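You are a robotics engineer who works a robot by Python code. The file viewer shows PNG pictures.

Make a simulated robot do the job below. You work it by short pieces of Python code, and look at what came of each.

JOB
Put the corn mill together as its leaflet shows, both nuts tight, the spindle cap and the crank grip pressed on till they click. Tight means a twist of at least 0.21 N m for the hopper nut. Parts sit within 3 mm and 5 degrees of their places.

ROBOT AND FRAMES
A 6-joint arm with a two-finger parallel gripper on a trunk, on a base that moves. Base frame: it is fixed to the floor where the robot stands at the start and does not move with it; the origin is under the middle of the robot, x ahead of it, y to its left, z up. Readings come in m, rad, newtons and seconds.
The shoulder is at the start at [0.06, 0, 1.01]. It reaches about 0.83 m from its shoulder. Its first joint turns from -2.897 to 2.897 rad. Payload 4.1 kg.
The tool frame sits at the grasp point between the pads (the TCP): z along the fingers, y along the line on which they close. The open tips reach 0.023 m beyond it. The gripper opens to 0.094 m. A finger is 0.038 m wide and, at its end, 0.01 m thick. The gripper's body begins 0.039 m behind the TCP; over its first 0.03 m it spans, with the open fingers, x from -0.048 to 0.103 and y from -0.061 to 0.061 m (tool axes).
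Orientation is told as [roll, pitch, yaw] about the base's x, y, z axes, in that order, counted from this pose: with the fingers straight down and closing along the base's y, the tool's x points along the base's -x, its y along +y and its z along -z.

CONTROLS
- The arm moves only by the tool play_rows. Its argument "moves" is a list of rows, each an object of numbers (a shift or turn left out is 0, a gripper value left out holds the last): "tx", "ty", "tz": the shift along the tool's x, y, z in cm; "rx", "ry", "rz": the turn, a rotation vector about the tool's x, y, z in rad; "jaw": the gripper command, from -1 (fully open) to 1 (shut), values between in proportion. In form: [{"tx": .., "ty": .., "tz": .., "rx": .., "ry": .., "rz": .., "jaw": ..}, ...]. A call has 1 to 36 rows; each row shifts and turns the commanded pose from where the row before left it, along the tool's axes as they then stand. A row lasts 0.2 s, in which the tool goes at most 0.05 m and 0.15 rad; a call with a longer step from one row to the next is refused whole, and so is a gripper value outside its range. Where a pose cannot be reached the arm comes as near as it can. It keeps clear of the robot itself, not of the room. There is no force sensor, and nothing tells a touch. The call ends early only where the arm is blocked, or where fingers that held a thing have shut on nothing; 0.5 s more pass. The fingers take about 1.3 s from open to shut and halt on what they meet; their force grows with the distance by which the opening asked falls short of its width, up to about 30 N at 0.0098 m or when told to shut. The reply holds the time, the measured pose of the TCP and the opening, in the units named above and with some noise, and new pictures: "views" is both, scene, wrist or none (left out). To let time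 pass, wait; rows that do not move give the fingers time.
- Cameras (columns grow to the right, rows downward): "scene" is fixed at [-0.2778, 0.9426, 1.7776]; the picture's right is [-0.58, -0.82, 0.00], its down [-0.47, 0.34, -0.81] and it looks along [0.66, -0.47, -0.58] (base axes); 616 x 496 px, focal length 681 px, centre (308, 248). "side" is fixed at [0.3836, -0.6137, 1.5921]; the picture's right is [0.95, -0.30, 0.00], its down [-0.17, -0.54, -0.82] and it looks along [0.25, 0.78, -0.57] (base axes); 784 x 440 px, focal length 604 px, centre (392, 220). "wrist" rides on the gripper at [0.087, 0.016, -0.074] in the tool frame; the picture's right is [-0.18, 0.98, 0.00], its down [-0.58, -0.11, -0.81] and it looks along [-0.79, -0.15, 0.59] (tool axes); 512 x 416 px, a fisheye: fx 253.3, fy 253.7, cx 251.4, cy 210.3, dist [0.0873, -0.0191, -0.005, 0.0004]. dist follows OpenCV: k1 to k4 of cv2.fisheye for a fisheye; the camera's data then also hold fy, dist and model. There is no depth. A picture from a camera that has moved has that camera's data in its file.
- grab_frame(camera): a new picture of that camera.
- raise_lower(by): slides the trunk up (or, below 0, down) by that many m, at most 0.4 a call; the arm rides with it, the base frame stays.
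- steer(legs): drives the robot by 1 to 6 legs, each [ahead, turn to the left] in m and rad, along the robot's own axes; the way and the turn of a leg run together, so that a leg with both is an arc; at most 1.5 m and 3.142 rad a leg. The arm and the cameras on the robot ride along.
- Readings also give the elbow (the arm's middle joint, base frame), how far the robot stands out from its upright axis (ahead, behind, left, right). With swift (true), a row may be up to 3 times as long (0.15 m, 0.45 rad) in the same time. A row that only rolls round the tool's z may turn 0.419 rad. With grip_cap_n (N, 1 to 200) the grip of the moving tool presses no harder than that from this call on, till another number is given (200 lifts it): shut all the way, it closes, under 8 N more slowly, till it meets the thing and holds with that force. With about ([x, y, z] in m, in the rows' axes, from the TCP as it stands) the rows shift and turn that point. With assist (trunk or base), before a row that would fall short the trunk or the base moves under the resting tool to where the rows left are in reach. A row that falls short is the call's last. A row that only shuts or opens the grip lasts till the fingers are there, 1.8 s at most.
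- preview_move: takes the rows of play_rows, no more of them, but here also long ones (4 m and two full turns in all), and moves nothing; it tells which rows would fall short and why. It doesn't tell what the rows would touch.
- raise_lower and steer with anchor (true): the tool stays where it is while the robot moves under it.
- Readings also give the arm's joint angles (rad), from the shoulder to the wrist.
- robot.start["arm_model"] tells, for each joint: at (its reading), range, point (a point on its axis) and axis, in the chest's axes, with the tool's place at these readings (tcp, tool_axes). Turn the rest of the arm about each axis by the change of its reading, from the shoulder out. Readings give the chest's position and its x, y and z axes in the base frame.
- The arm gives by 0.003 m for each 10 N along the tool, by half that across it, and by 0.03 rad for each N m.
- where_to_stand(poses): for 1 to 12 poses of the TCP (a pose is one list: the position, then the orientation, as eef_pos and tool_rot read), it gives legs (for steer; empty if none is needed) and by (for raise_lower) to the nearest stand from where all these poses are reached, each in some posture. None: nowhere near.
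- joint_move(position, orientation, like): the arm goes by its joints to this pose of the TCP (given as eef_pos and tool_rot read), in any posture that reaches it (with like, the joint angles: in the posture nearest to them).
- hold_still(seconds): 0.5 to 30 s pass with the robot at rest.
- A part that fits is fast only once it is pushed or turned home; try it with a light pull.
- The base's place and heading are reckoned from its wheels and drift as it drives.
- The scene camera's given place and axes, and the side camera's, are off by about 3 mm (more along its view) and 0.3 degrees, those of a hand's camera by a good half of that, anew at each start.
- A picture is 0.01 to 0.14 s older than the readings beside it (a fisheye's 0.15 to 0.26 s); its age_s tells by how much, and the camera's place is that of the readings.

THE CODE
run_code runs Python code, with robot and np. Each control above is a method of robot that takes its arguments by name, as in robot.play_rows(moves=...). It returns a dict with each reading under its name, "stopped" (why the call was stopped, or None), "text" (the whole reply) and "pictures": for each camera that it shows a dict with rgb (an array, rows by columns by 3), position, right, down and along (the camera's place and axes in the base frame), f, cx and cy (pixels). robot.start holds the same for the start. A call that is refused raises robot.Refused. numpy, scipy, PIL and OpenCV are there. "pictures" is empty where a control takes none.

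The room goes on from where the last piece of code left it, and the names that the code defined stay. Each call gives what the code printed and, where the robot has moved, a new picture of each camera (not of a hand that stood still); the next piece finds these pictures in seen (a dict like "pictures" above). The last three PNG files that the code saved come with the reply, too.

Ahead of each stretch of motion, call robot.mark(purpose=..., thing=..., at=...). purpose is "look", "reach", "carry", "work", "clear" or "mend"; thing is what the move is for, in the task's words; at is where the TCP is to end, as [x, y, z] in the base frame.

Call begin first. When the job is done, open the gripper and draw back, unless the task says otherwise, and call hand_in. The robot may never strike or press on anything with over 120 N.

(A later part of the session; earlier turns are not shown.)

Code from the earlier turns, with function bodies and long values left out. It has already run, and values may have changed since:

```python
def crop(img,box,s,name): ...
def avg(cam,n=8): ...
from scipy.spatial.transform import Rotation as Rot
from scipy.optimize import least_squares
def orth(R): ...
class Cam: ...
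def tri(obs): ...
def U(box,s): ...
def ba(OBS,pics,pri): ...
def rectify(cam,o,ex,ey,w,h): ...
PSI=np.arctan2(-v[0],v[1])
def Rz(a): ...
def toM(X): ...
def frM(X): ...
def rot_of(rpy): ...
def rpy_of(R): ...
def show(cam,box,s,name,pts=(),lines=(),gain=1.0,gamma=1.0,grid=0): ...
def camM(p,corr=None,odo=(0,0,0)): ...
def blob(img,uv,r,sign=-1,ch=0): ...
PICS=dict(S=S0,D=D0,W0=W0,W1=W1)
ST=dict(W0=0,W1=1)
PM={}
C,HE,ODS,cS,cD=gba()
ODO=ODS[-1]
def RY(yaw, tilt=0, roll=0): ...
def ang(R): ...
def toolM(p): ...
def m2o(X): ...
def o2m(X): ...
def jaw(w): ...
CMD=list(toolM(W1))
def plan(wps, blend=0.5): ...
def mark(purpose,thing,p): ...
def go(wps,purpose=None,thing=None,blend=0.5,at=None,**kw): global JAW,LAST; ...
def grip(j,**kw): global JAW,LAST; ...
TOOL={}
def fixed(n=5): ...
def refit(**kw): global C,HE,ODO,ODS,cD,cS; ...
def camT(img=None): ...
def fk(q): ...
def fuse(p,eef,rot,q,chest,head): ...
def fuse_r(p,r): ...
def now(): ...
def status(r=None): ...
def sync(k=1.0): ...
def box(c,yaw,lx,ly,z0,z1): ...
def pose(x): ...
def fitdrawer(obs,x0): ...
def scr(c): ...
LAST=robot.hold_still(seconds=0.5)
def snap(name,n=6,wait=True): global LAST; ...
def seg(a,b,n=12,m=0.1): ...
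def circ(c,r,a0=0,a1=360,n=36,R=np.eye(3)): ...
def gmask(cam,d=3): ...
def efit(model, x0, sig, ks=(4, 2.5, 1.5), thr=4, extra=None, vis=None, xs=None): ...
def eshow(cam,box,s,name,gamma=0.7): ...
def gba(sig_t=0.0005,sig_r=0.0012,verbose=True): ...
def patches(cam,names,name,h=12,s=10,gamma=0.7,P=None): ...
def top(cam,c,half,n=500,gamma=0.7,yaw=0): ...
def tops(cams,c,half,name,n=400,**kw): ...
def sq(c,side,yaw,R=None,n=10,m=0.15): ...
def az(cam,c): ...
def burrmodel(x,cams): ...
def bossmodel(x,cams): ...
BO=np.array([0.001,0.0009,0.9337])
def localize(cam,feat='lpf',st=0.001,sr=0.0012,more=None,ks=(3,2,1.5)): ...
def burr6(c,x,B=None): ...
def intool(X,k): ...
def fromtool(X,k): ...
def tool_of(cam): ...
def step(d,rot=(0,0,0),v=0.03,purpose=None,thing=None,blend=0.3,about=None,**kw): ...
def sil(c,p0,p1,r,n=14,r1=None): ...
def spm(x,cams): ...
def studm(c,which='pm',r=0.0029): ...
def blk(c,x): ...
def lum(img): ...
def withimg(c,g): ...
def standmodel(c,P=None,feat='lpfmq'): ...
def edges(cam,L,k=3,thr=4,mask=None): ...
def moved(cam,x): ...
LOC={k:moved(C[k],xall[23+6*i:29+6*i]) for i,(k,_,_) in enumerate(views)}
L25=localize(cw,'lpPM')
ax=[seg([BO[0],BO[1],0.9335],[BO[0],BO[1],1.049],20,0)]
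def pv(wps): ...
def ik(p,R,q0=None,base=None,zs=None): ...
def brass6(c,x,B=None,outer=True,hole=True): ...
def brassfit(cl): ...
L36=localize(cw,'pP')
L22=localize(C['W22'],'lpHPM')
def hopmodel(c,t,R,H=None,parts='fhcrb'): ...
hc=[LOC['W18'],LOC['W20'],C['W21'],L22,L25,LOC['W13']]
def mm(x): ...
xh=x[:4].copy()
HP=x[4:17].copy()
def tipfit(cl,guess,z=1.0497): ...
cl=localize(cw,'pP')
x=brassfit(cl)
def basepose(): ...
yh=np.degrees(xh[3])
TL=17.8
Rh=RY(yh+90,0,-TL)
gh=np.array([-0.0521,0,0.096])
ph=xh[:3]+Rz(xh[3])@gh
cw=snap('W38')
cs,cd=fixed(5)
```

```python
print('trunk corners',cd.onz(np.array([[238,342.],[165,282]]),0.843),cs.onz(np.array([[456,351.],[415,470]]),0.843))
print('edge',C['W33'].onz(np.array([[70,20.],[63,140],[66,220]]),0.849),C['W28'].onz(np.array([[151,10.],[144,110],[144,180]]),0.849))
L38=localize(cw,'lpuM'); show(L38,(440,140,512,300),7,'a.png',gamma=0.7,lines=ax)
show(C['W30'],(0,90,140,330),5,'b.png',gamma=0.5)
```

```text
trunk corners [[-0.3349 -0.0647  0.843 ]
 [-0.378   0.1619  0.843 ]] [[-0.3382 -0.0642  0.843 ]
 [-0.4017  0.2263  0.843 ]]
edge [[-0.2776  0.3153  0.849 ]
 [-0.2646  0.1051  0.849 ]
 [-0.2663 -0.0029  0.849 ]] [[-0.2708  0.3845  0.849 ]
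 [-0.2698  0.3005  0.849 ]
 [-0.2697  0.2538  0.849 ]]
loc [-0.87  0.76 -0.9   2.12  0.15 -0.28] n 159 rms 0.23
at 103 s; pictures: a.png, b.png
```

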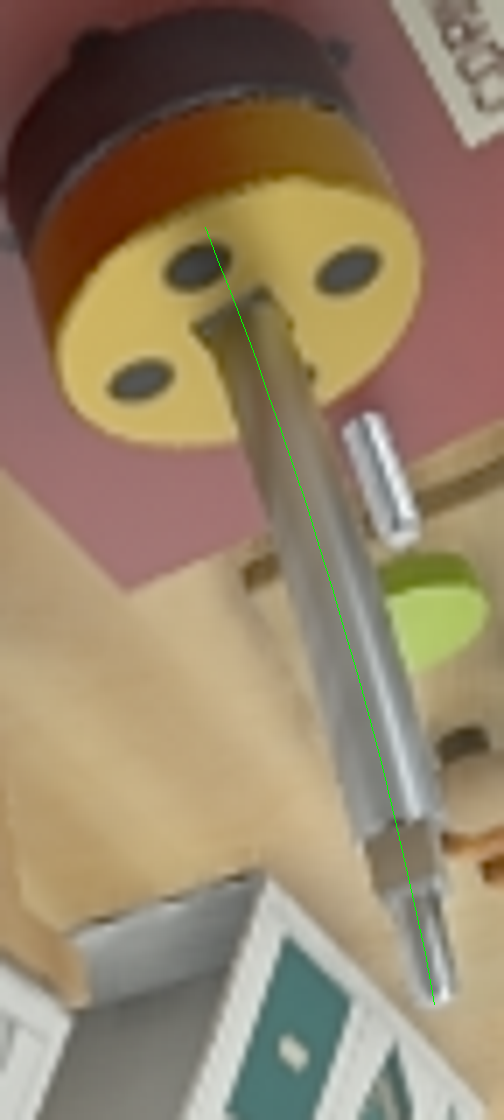

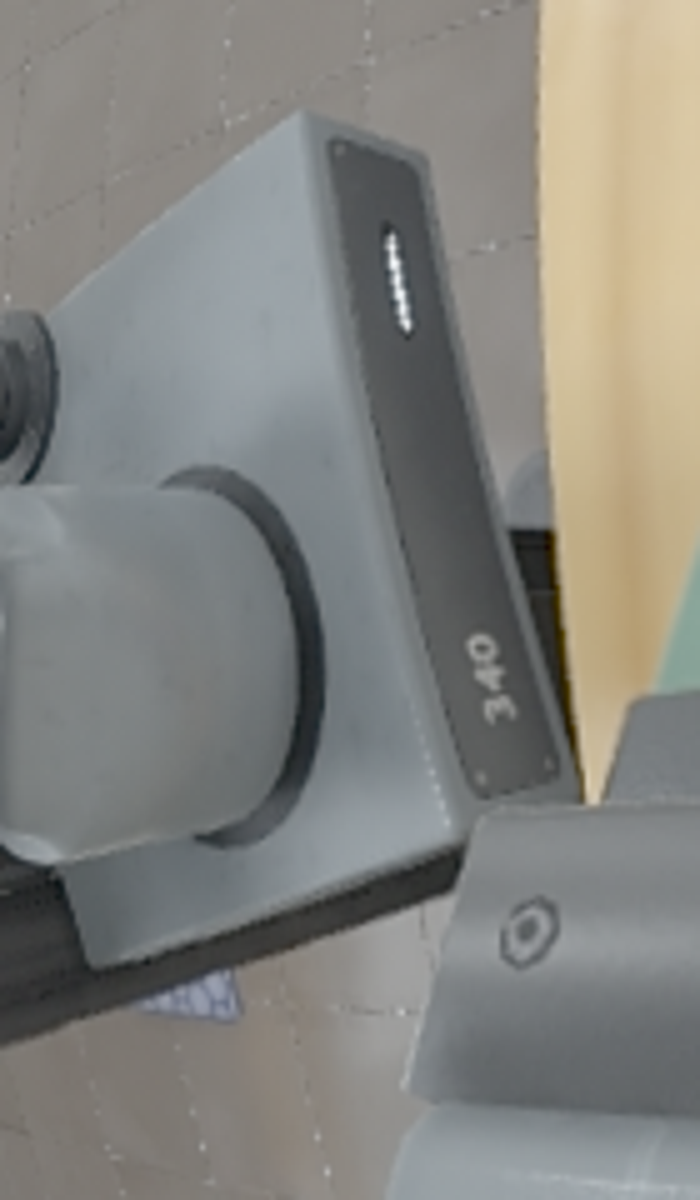

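```python
b0,h0=basepose(); rel=(Rz(-np.radians(h0))@(CMD[0]-b0),Rz(-np.radians(h0))@CMD[1])
mark('reach','hopper',ph)
LAST=robot.steer(legs=[[0.06,float(-np.radians(12.5))]]); print(LAST['text'])
LAST=robot.hold_still(seconds=0.5)
b1,h1=basepose(); print(b1,h1); CMD[:]=[b1+Rz(np.radians(h1))@rel[0],Rz(np.radians(h1))@rel[1]]
STANCE=2; ODS=list(ODS)+[ODO.copy()]
cw=snap('W39'); show(cw,(0,0,512,416),2.5,'a.png',gamma=0.8,pts=[PM[k] for k in ['hop','foot_m','st_m','nutB']],lines=[L for _,L in standmodel(cw,None,'lpu')+hopmodel(cw,xh[:3],Rz(xh[3]),None,'hcrb')])
```

```text
time_s: 104.8
eef_pos: [0.8075, 0.0347, 1.0514]
tool_rot: [-0.21, -0.003, 0.807]
grip_width: 0.0258
joint angles: [0.562, 0.545, 0.0, 1.234, -0.112, 1.182, -1.005]
elbow: [0.4546, 0.137, 1.258]
trunk travel left (down, up): [-0.44, 0.15]
robot x, y, heading: [0.207, 0.1598, 0.326]
stands out: [0.571, 0.261, 0.302, 0.362]
chest position: [0.2087, 0.1621, 1.0106]
chest axes: [[0.9459, 0.3244, 0.0], [-0.3244, 0.9459, 0.0], [0.0, 0.0, 1.0]]
[-0.4692 -0.0014  1.0106] 0.6215141283051862
tool [ 0.0592 -0.3105  1.0512] [ 27.89   0.19 -12.05] err mm [-0.08  0.57  0.1 ] deg [ 0.05 -0.19  0.03] spread [-1.3  0.9 -1.   0.6  0.2  0.2]
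at 106 s; pictures: scene, wrist, side, a.png
```

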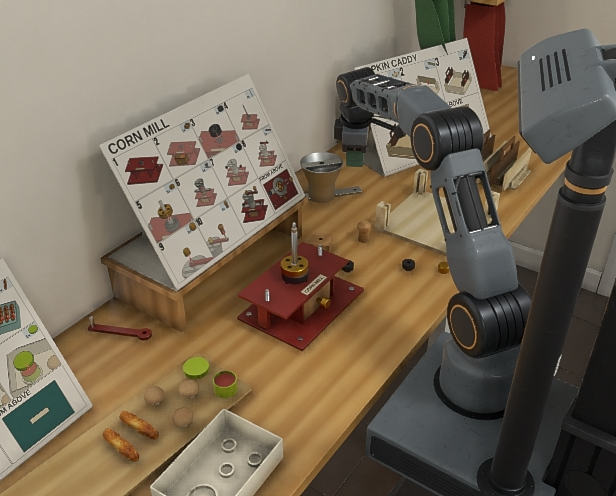

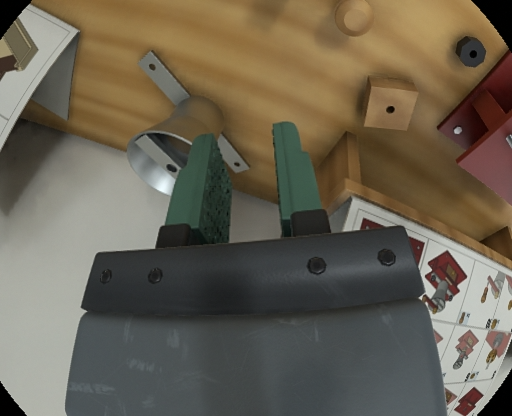

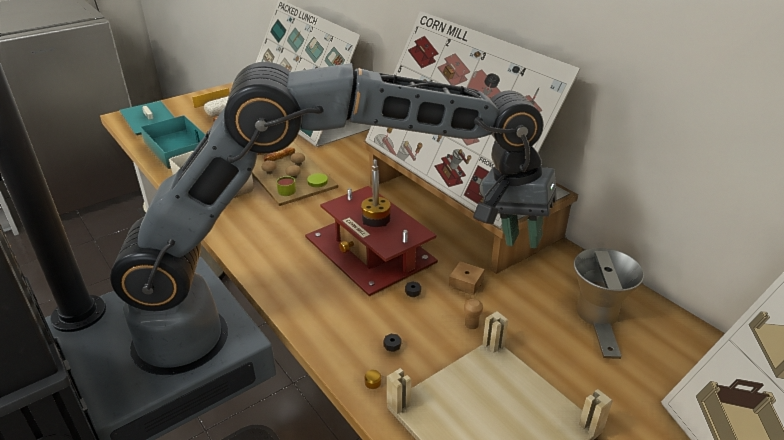

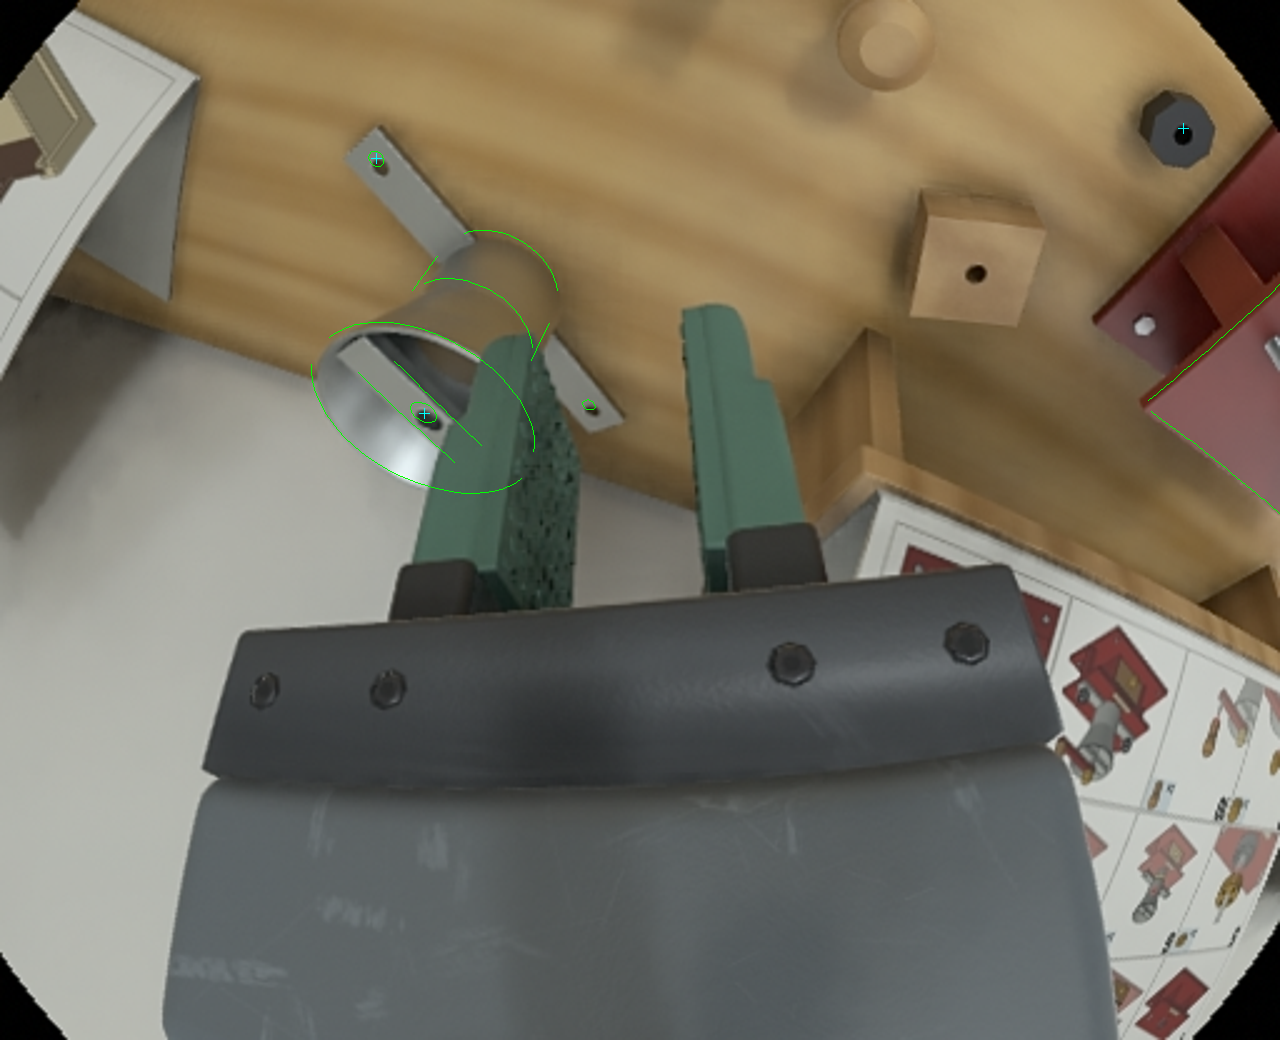

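```python
HP[2]=0.0115
hc=[LOC['W18'],LOC['W20'],C['W21'],L22,L25,L38]
x=efit(mm,np.r_[xh,HP,np.zeros(36)],[.002,.002,.001,.02,0.0002]+[.002]*12+([.0004]*3+[.001]*3)*6,ks=(2.5,1.5)); print(x[:17]*1000,np.degrees(x[3]),efit.info['rms'])
xh=x[:4].copy(); HP=x[4:17].copy()
def setodo(dx,about):
    # apply planar correction (shift dx[:2], turn dx[2] about point) to the odometry-to-mill map
    global ODO
    po=m2o(CMD[0]); Ro=Rz(-ODO[2])@CMD[1]; A=Rz(dx[2]); a=np.r_[about[:2],0]
    t=A@(np.r_[ODO[:2],0]-a)+a+np.r_[dx[:2],0]; ODO=np.r_[t[:2],ODO[2]+dx[2]]; ODS[STANCE]=ODO
    CMD[:]=[o2m(po),Rz(ODO[2])@Ro]
    for k in TOOL:
        if ST[k]==STANCE: TOOL[k]=toolM(PICS[k]); C[k]=camM(PICS[k],HE,ODO)
def m39(x):
    c=moved(cw,x); return standmodel(c,None,'pu')+hopmodel(c,xh[:3],Rz(xh[3]))+[(c,circ(PM['nutB'],0.004,n=16))]
x=efit(m39,[-0.002,-0.004,0,0,0,-0.005],[.005,.005,.0006,.001,.001,.01],ks=(5,3,2,1.5)); print(x*1000,efit.info['rms'],efit.info['sd']*1000); eshow(cw,(100,20,512,220),3,'a.png')
setodo(x[[0,1,5]],cw.t); print(basepose())
yh=np.degrees(xh[3]); Rh=RY(yh+90,0,-TL); ph=xh[:3]+Rz(xh[3])@gh
print(pv([(ph-0.045*Rh[:,2],Rh),(ph,Rh),(ph+[0,0,0.04],Rh)]),ik(ph,Rh))
```

```text
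[ 198.8645 -388.2451  849.1028 -697.5578   91.8357    4.2284   13.8109  107.5178    5.8209   34.906    44.1375   54.6498  100.6241   97.6568    6.4364
   11.5409   53.4671] -39.96712044697443 0.23305263164453113
[-3.028  -1.6897 -0.5461  0.3231  0.2465 -5.8441] 0.22625865885921584 [0.2239 0.3371 0.1305 0.7967 0.723  0.5931]
(array([-0.4704, -0.0006,  1.0106]), np.float64(0.2793923988151065))
every row is in reach (array([ 0.55,  0.99,  0.  ,  0.8 , -0.05,  1.04, -1.4 ]), 0.0)
at 106 s; pictures: scene, wrist, side, a.png
```

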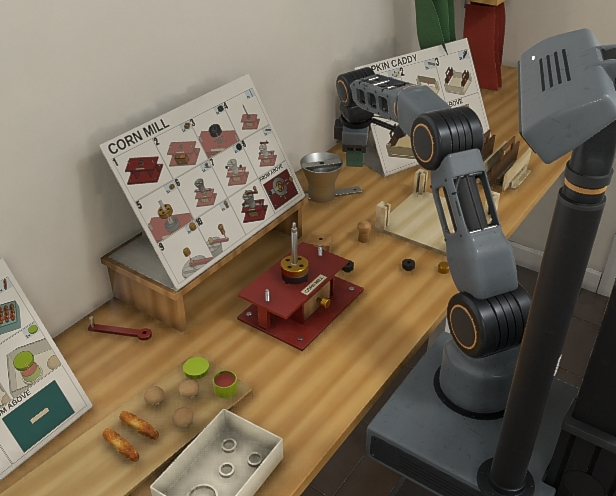

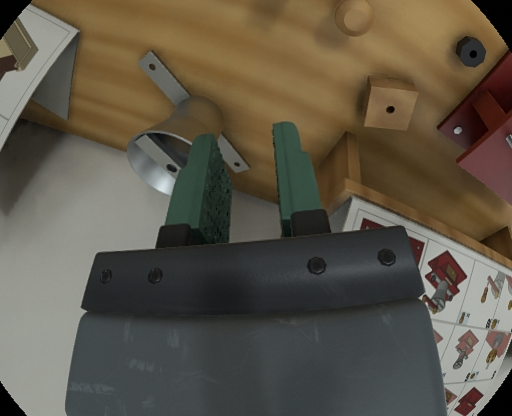

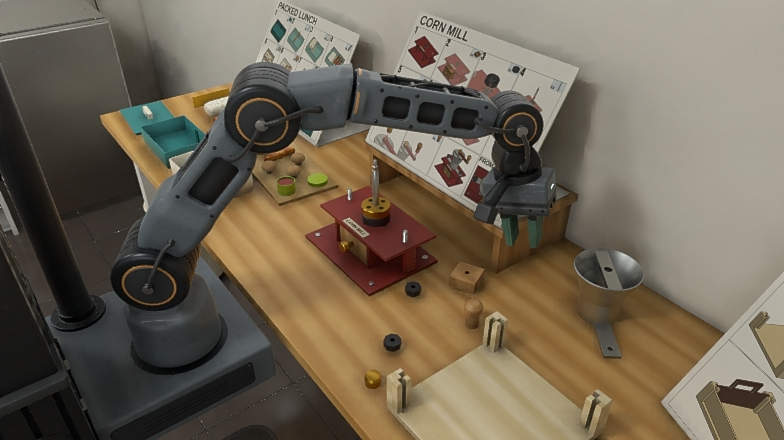

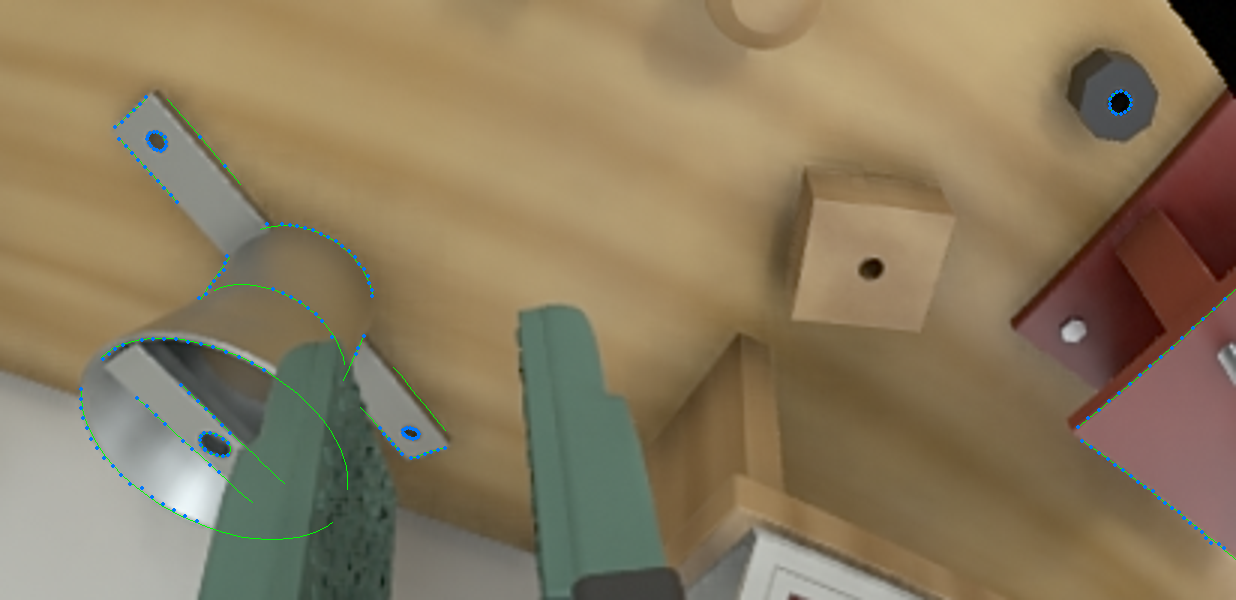

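```python
go([(ph-0.06*Rh[:,2],Rh,0.15),(ph-0.034*Rh[:,2],Rh,0.08)],'reach','hopper',at=ph)
cw=snap('W40')
x=efit(lambda x:hopmodel(moved(cw,x),xh[:3],Rz(xh[3]),None,'rb'),np.zeros(6),[.002,.002,.001,.001,.001,.002],ks=(5,3,2,1.5)); print(x*1000,efit.info['rms']); L40=moved(cw,x)
show(L40,(40,0,360,260),4,'a.png',gamma=0.7,lines=[L for _,L in hopmodel(L40,xh[:3],Rz(xh[3]))])
```

```text
tool [ 0.1508 -0.3468  0.9779] [ 50.     0.15 -17.98] err mm [-0.2   1.28  0.42] deg [-0.   -0.23 -0.03] spread [-1.5 -0.7 -0.6  1.  -0.6  1.1]
  stopped None grip 0.0258 q [0.546, 0.909, 0.0, 0.848, -0.052, 1.073, -1.396] trunk [-0.44, 0.15] t 107.8
tool [ 0.1507 -0.3468  0.9779] [ 50.     0.15 -17.98] err mm [-0.26  1.29  0.47] deg [ 0.   -0.23 -0.04] spread [-1.5 -0.7 -0.6  0.7 -0.7  0.1]
[ 1.5663 -0.5552 -2.2583  0.2895 -0.2258 -0.3656] 0.30491006156654205
at 108 s; pictures: scene, wrist, side, a.png
```

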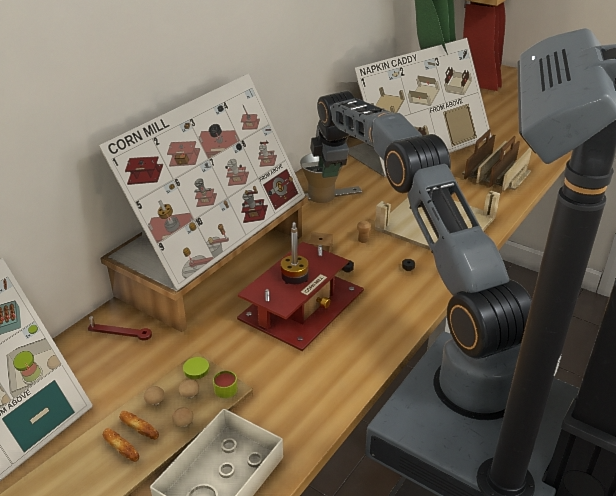

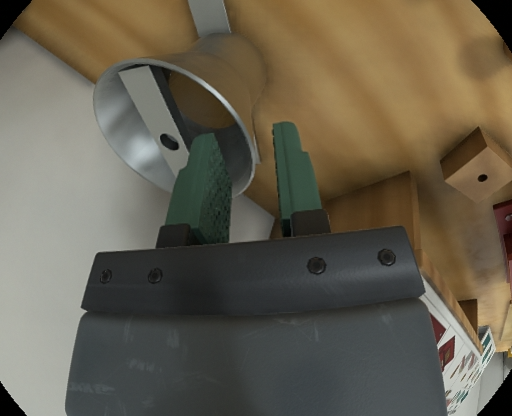

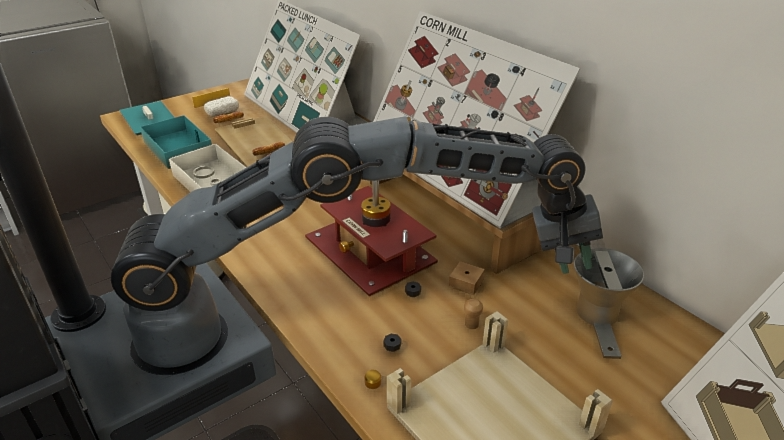

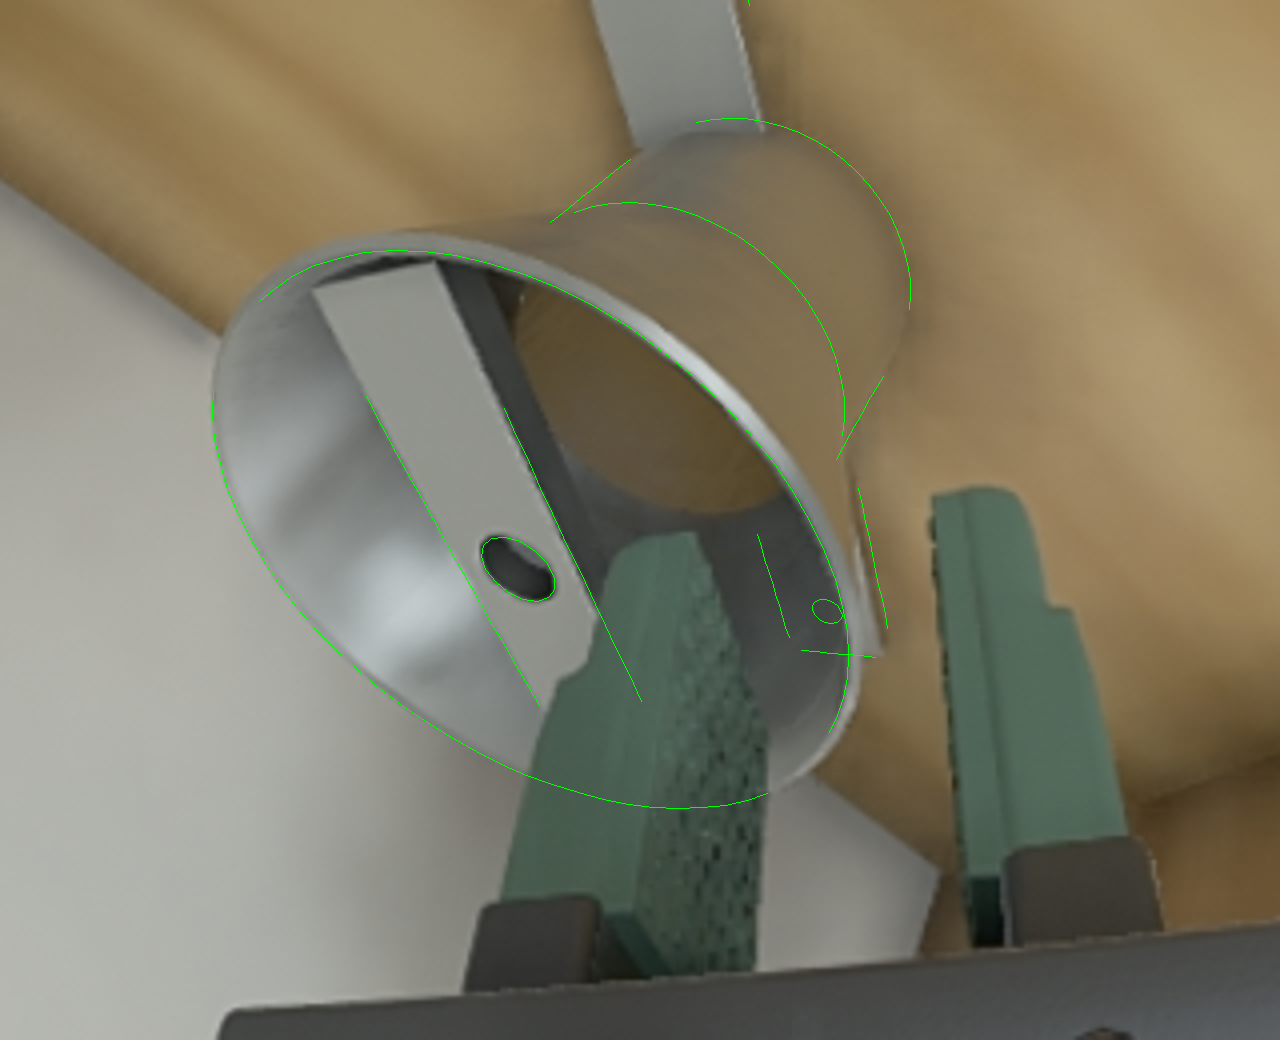

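```python
HP=np.r_[HP[:13],0.046,0.032,0.008]; HP[2]=0.0125; HP[7]=0.0553; HP[12]=0.0528
def hopvis(c,t,R,L,H,inside=False):
    # visibility of points against the cone shell
    p=(L-t)@R; q=R.T@(c.t-t); s=np.linspace(0.02,1,120)[None,:,None]; X=p[:,None]+(q-p)[:,None]*s
    r=np.hypot(X[...,0],X[...,1]); ro=np.interp(X[...,2],[0,H[6],H[8]],[H[5],H[5],H[7]]); inz=(X[...,2]>0)&(X[...,2]<H[8])
    if inside: return ~((inz&(r>ro-0.001)&(s[...,0]>0.06)).any(1)|((abs(X[...,0])<H[11]+0.002)&(X[...,2]<H[9])&(X[...,2]>H[9]-0.011)&(s[...,0]>0.15)).any(1))
    return ~(inz&(r<ro+0.0015)&(s[...,0]>0.08)).any(1)
def hop2(c,t,R,H=None,ref=None,parts='fhcrbi'):
    H=HP if H is None else H; T=lambda *p:t+R@np.array(p,float); c0,t0,R0_=ref; cl_=R0_.T@(c0.t-t0); a=np.degrees(np.arctan2(cl_[1],cl_[0])); sx=np.sign(cl_[0]); sy=np.sign(cl_[1])
    def build(c,t,R,H):
        T=lambda *p:t+R@np.array(p,float); o=[]
        for s in (1,-1):
            if 'h' in parts: o.append((circ(T(0,s*H[0],H[4]),H[1],n=16,R=R),0))
            if 'f' in parts: o+=[(seg(T(k*H[2],s*0.035,H[4]),T(k*H[2],s*H[3],H[4]),22,0.03),0) for k in (1,-1)]
            if 'f' in parts and s*cl_[1]<H[3]: o+=[(seg(T(-H[2],s*H[3],H[4]),T(H[2],s*H[3],H[4]),6),0)]
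        if 'c' in parts:
            a0=180 if sx<0 else 0; aa=(a-a0+180)%360-180
            o+=[(circ(T(0,0,0),H[5],a0+max(aa-60,-62),a0+min(aa+60,62),20,R),2),(circ(T(0,0,H[6]),H[5],a-55,a+55,20,R),2)]+[(L,2) for _,L in sil(c,T(0,0,0.008),T(0,0,H[6]-0.008),H[5],8)]
        if 'r' in parts: o+=[(circ(T(0,0,H[8]),H[7],a+65,a+295,60,R),2),(circ(T(0,0,H[8]),H[12],a-45,a+45,30,R),2),(circ(T(0,0,H[8]),H[7],a-45,a+45,30,R),2)]
        if 'b' in parts: o+=[(circ(T(0,0,H[9]),H[10],n=24,R=R),2)]+[(seg(T(k*H[11],-0.043,H[9]),T(k*H[11],0.043,H[9]),30,0.0),1) for k in (1,-1)]+[(seg(T(-H[11],k*H[13],H[9]),T(H[11],k*H[13],H[9]),8),2) for k in (1,-1)]
        if 'i' in parts: o+=[(circ(T(0,0,0),H[14],a+80,a+280,40,R),1)]
        return o
    key=(id(c0),tuple(t0),parts)
    if key not in VC: VC[key]=[np.ones(len(L),bool) if m==2 else hopvis(c0,t0,R0_,L,HP,m==1) for L,m in build(c0,t0,R0_,HP)]
    return [(c,L[v]) for (L,m),v in zip(build(c,t,R,H),VC[key]) if v.sum()>3]
VC={}
hc=[LOC['W18'],LOC['W20'],L22,L38,C['W39'],L40]
def mm(x):
    o=[]
    for i,c in enumerate(hc): o+=hop2(moved(c,x[20+6*i:26+6*i]),x[:3],Rz(x[3]),x[4:20],(c,xh[:3],Rz(xh[3])))
    return o
x=efit(mm,np.r_[xh,HP,np.zeros(36)],[.002,.002,.001,.02,0.0002]+[.002]*15+([.0004]*3+[.001]*3)*4+([.001]*3+[.0012]*3)*2,ks=(3,1.5,1.2)); print(x[:20]*1000,np.degrees(x[3]),efit.info['rms']); print(x[20:].reshape(-1,6)*1000)
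eshow(cw,(70,0,290,220),5,'a.png'); eshow(C['W38'],None,0,'b.png'); xtmp=x
```

```text
[ 198.7084 -387.8333  849.3621 -699.07     91.8079    4.2202   14.3198  107.5579    5.6643   34.8369   44.2055   54.1877  101.3158   97.7058    6.4969
   11.359    54.1634   49.5143   31.83      8.    ] -40.05376230716165 0.20170750955757494
[[ 0.3153 -0.2725  0.5504 -0.1347 -0.6514 -0.3117]
 [ 0.068   0.6165 -1.1612  2.2433  0.356   0.2506]
 [-0.0046 -0.1414  0.0241 -0.2452 -0.2619 -0.2708]
 [-0.2172 -0.3102  0.5257 -0.975   0.0248 -0.3635]
 [ 0.0046  0.0998 -0.8129  0.169  -0.4545  0.573 ]
 [-0.9732  0.4682  0.9422  0.955  -0.1936  0.473 ]]
at 108 s; pictures: a.png, b.png
```

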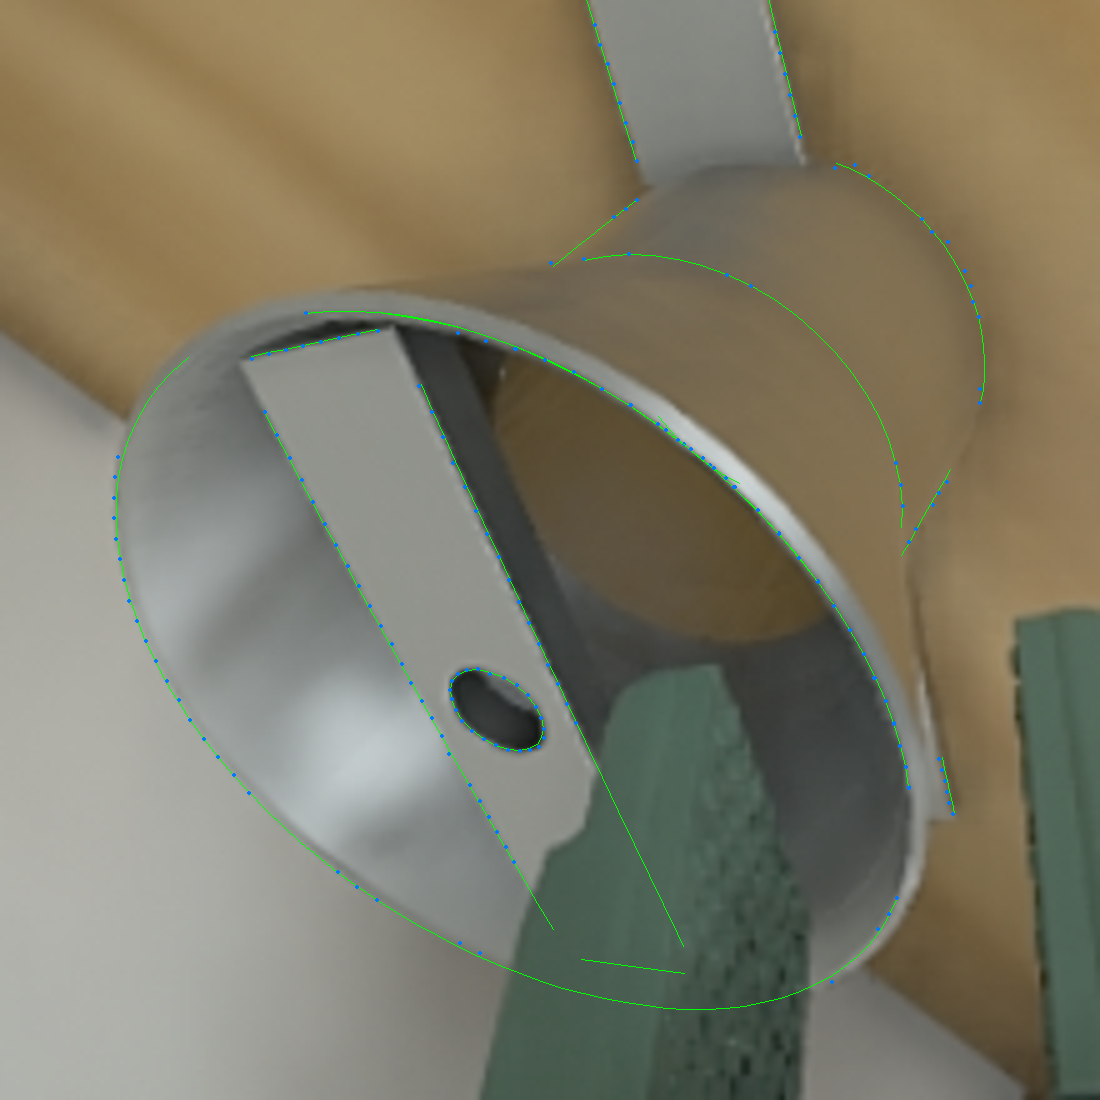

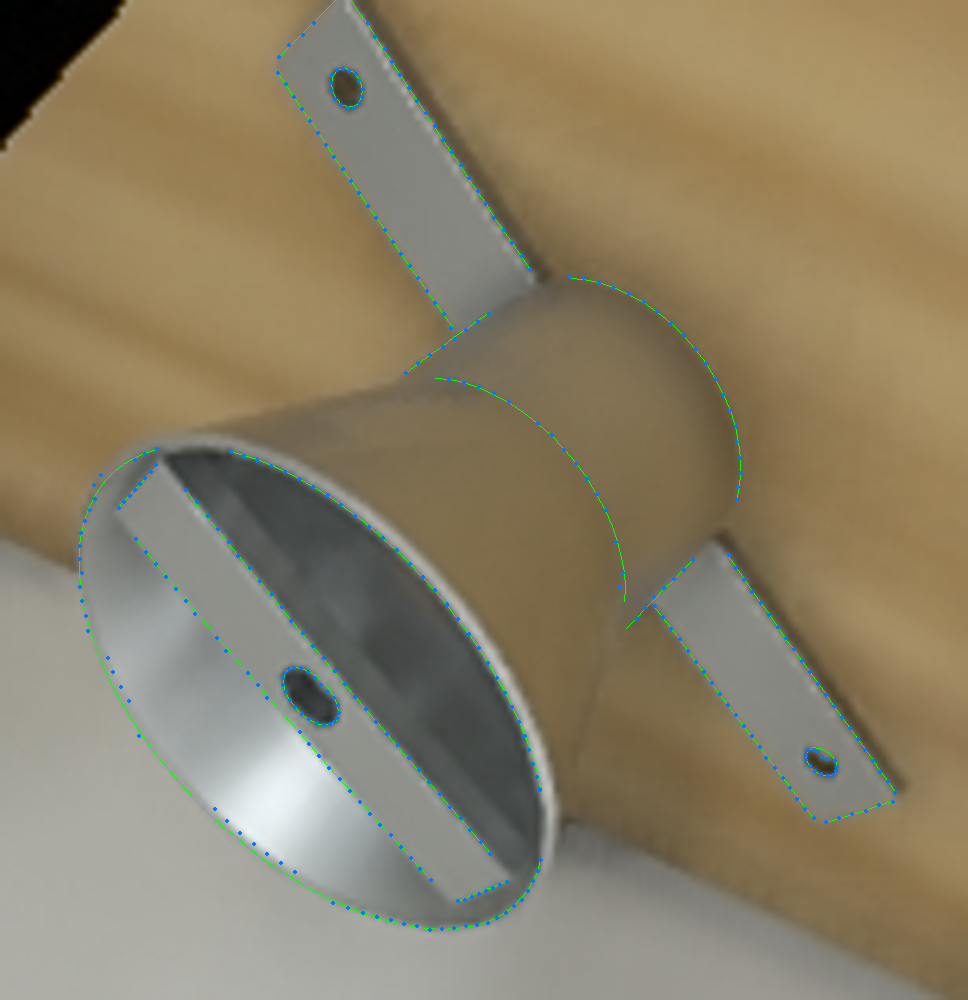

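```python
xh=xtmp[:4].copy(); HP=xtmp[4:20].copy(); L40=moved(L40,xtmp[50:56]); t,R=tool_of(L40); off=t-CMD[0]; print(off)
gh=np.array([-0.0496,0,0.0955]); Rh=RY(np.degrees(xh[3])+90,-0.1,-TL); ph=xh[:3]+Rz(xh[3])@gh
go([(ph-off,Rh,0.05)],'reach','hopper')
cw=snap('W41')
def hopfit(c,t0,R0_,sr=(0.03,0.03,0.03),st=0.003,ks=(4,2.5,1.5,1.2),parts='fcrb',more=()):
    cen=np.array([0,0,0.09]); 
    def P_(x): R=Rot.from_rotvec(x[3:]).as_matrix()@R0_; return t0+R0_@cen+x[:3]-R@cen,R
    x=efit(lambda x:hop2(c,*P_(x),None,(c,t0,R0_),parts)+sum([hop2(k,*P_(x),None,(k,t0,R0_),pp) for k,pp in more],[]),np.zeros(6),[st]*3+list(sr),ks=ks,thr=3); t,R=P_(x)
    print('hop',t,np.degrees(Rot.from_matrix(R).as_euler('xyz')).round(2),'n',efit.info['n'],'rms',round(efit.info['rms'],2),'sd',(efit.info['sd']*1000).round(2)); return t,R
def inhand(c,t,R):
    tt,Rt=tool_of(c); a,B=Rt.T@(t-tt),Rt.T@R; print('   in hand',(a*1000).round(2),((a+B@[0,0,HP[9]])*1000).round(2),np.degrees(Rot.from_matrix(B.T@RY(90,0,-TL).T).as_rotvec()).round(2)); return a,B
h41=inhand(cw,*hopfit(cw,xh[:3],Rz(xh[3]),(0.001,0.001,0.01))); h41f=inhand(cw,*hopfit(cw,xh[:3],Rz(xh[3])))
grip(1); cw=snap('W42'); h42=inhand(cw,*hopfit(cw,xh[:3],Rz(xh[3]))); eshow(cw,(30,0,300,260),4.5,'a.png')
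```

```text
[ 0.0004  0.0013 -0.0008]
tool [ 0.1598 -0.3573  0.948 ] [ 50.     0.16 -17.94] err mm [-0.64 -0.06  2.36] deg [ 0.11 -0.28  0.06] spread [-1.4  0.9 -1.1 -0.1  0.4 -0.6]
  stopped None grip 0.0258 q [0.552, 0.995, 0.0, 0.784, -0.051, 1.052, -1.401] trunk [-0.44, 0.15] t 109.9
tool [ 0.1596 -0.3572  0.948 ] [ 50.     0.16 -17.93] err mm [-0.74  0.01  2.41] deg [ 0.11 -0.27  0.06] spread [-1.3  0.9 -1.1 -0.2  0.5 -1.2]
hop [ 0.1984 -0.3889  0.851 ] [ -0.06  -0.04 -40.22] n 201 rms 0.27 sd [0.07 0.04 0.06 0.64 0.5  1.41]
   in hand [ -0.37 -17.73 107.68] [ -0.74 -47.75  14.71] [ 0.22 -0.1   0.22]
hop [ 0.1984 -0.389   0.851 ] [ -0.13  -0.08 -40.29] n 202 rms 0.27 sd [0.07 0.04 0.06 0.81 0.57 1.39]
   in hand [ -0.27 -17.78 107.73] [ -0.77 -47.73  14.72] [ 0.29 -0.05  0.29]
tool [ 0.1608 -0.357   0.9493] [ 50.12   0.22 -18.79] err mm [0.43 0.18 3.71] deg [-0.39 -0.97  0.17] spread [-2.7  0.4  1.4 -0.7 -0.6  1.3]
  stopped None grip 0.0078 q [0.552, 0.986, 0.0, 0.796, -0.052, 1.035, -1.401] trunk [-0.44, 0.15] t 111.2
tool [ 0.1607 -0.357   0.9493] [ 50.12   0.23 -18.87] err mm [0.36 0.23 3.69] deg [-0.44 -1.03  0.17] spread [-2.7  0.4  1.5 -0.7 -0.6  1.6]
hop [ 0.1992 -0.3883  0.8506] [ -0.22   0.17 -41.87] n 104 rms 0.32 sd [0.11 0.08 0.09 1.28 0.8  3.21]
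   in hand [ -0.18 -15.   109.49] [ -0.93 -46.87  17.14] [ 0.46 -1.24  1.98]
at 112 s; pictures: scene, wrist, side, a.png
```

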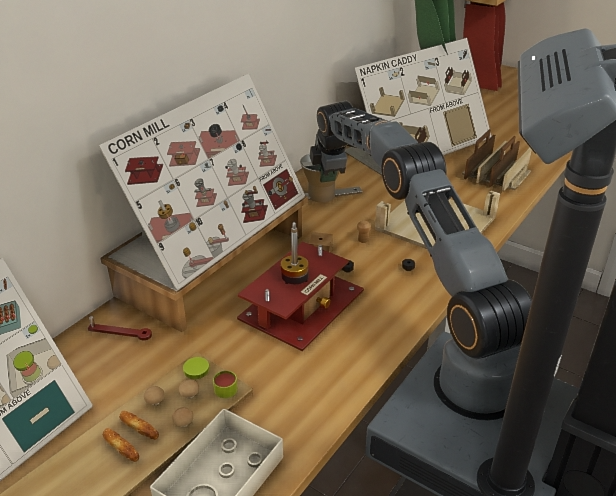

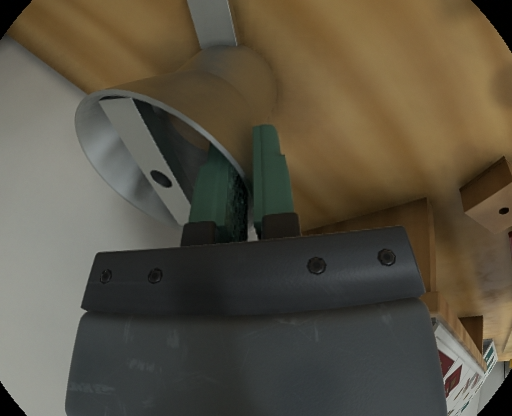

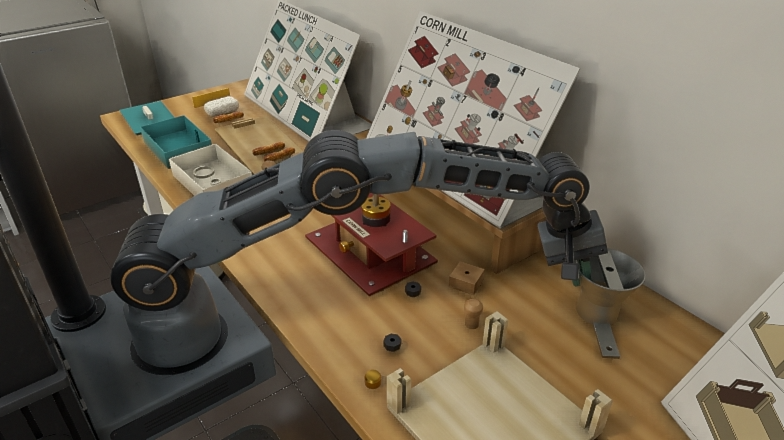

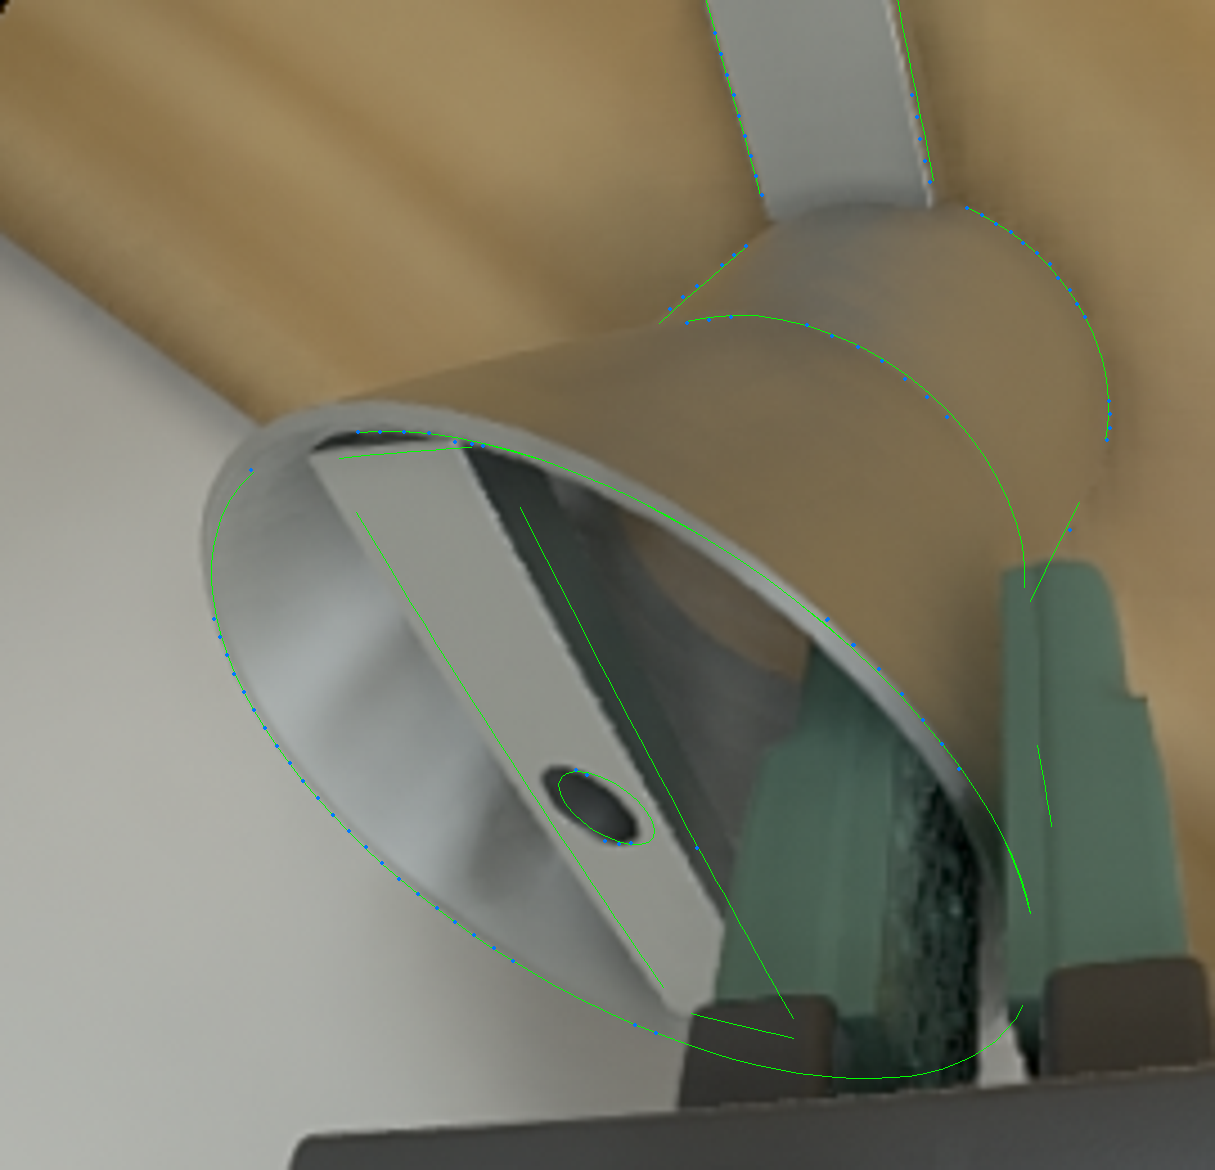

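```python
ui=U((30,0),4.5)
def hoppts(c,pts,t0,R0_):
    def f(x):
        R=Rot.from_rotvec(x[3:]).as_matrix()@R0_; return np.concatenate([c.proj(t0+x[:3]+R@np.array(p))-uv for p,uv in pts]+[x/[.01,.01,.01,.1,.1,.1]])
    s=least_squares(f,np.zeros(6),x_scale=0.001); print(s.fun.round(1)); return t0+s.x[:3],Rot.from_rotvec(s.x[3:]).as_matrix()@R0_
fy=np.sqrt(HP[5]**2-HP[2]**2)
pts=[((0,0,HP[9]),ui(591,805)),((HP[11],-HP[13],HP[9]),ui(308,452)),((-HP[11],-HP[13],HP[9]),ui(462,441)),((HP[2],-fy,HP[4]),ui(772,222)),((-HP[2],-fy,HP[4]),ui(935,210))]
t,R=hoppts(cw,pts,xh[:3],Rz(xh[3])); h42=inhand(cw,*hopfit(cw,t,R))
go([(CMD[0]+[0,0,0.012],None,0.03),(CMD[0]+[-0.008,0.004,0.035],None,0.06)],'carry','hopper',at=[-0.05,0,1.015])
cw=snap('W43'); tt,Rt=tool_of(cw); h43=inhand(cw,*hopfit(cw,tt+Rt@h42[0],Rt@h42[1],ks=(8,5,3,1.5,1.2))); eshow(cw,(30,0,300,260),4.5,'a.png')
```

```text
[-0.  -0.4 -0.2  0.4  0.1 -0.2 -0.5  0.2  0.7  0.  -0.1 -0.1  0.1  0.1  0.2 -0.2]
hop [ 0.1985 -0.3881  0.8511] [  0.24   1.69 -40.75] n 187 rms 0.25 sd [0.09 0.05 0.07 1.03 0.68 2.  ]
   in hand [  0.04 -14.49 108.76] [  0.11 -48.81  17.28] [-0.02 -2.76  0.87]
tool [ 0.152  -0.3531  0.9819] [ 50.05   0.01 -17.85] err mm [-0.34  0.08  1.25] deg [ 0.05 -0.11  0.1 ] spread [-0.8 -1.1 -0.4  1.  -0.6 -0.3]
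  stopped None grip 0.008 q [0.553, 0.934, 0.0, 0.794, -0.051, 1.105, -1.407] trunk [-0.44, 0.15] t 113.5
tool [ 0.1522 -0.3532  0.9817] [ 50.05   0.01 -17.85] err mm [-0.2   0.02  1.1 ] deg [ 0.05 -0.11  0.1 ] spread [-0.9 -1.  -0.4  0.9 -0.7 -0.1]
hop [ 0.1876 -0.3827  0.8823] [  0.11   3.28 -40.67] n 196 rms 0.24 sd [0.08 0.05 0.06 1.03 0.67 1.94]
   in hand [ -0.05 -13.43 108.76] [  0.18 -48.65  17.62] [-0.12 -3.33  0.72]
at 114 s; pictures: scene, wrist, side, a.png
```

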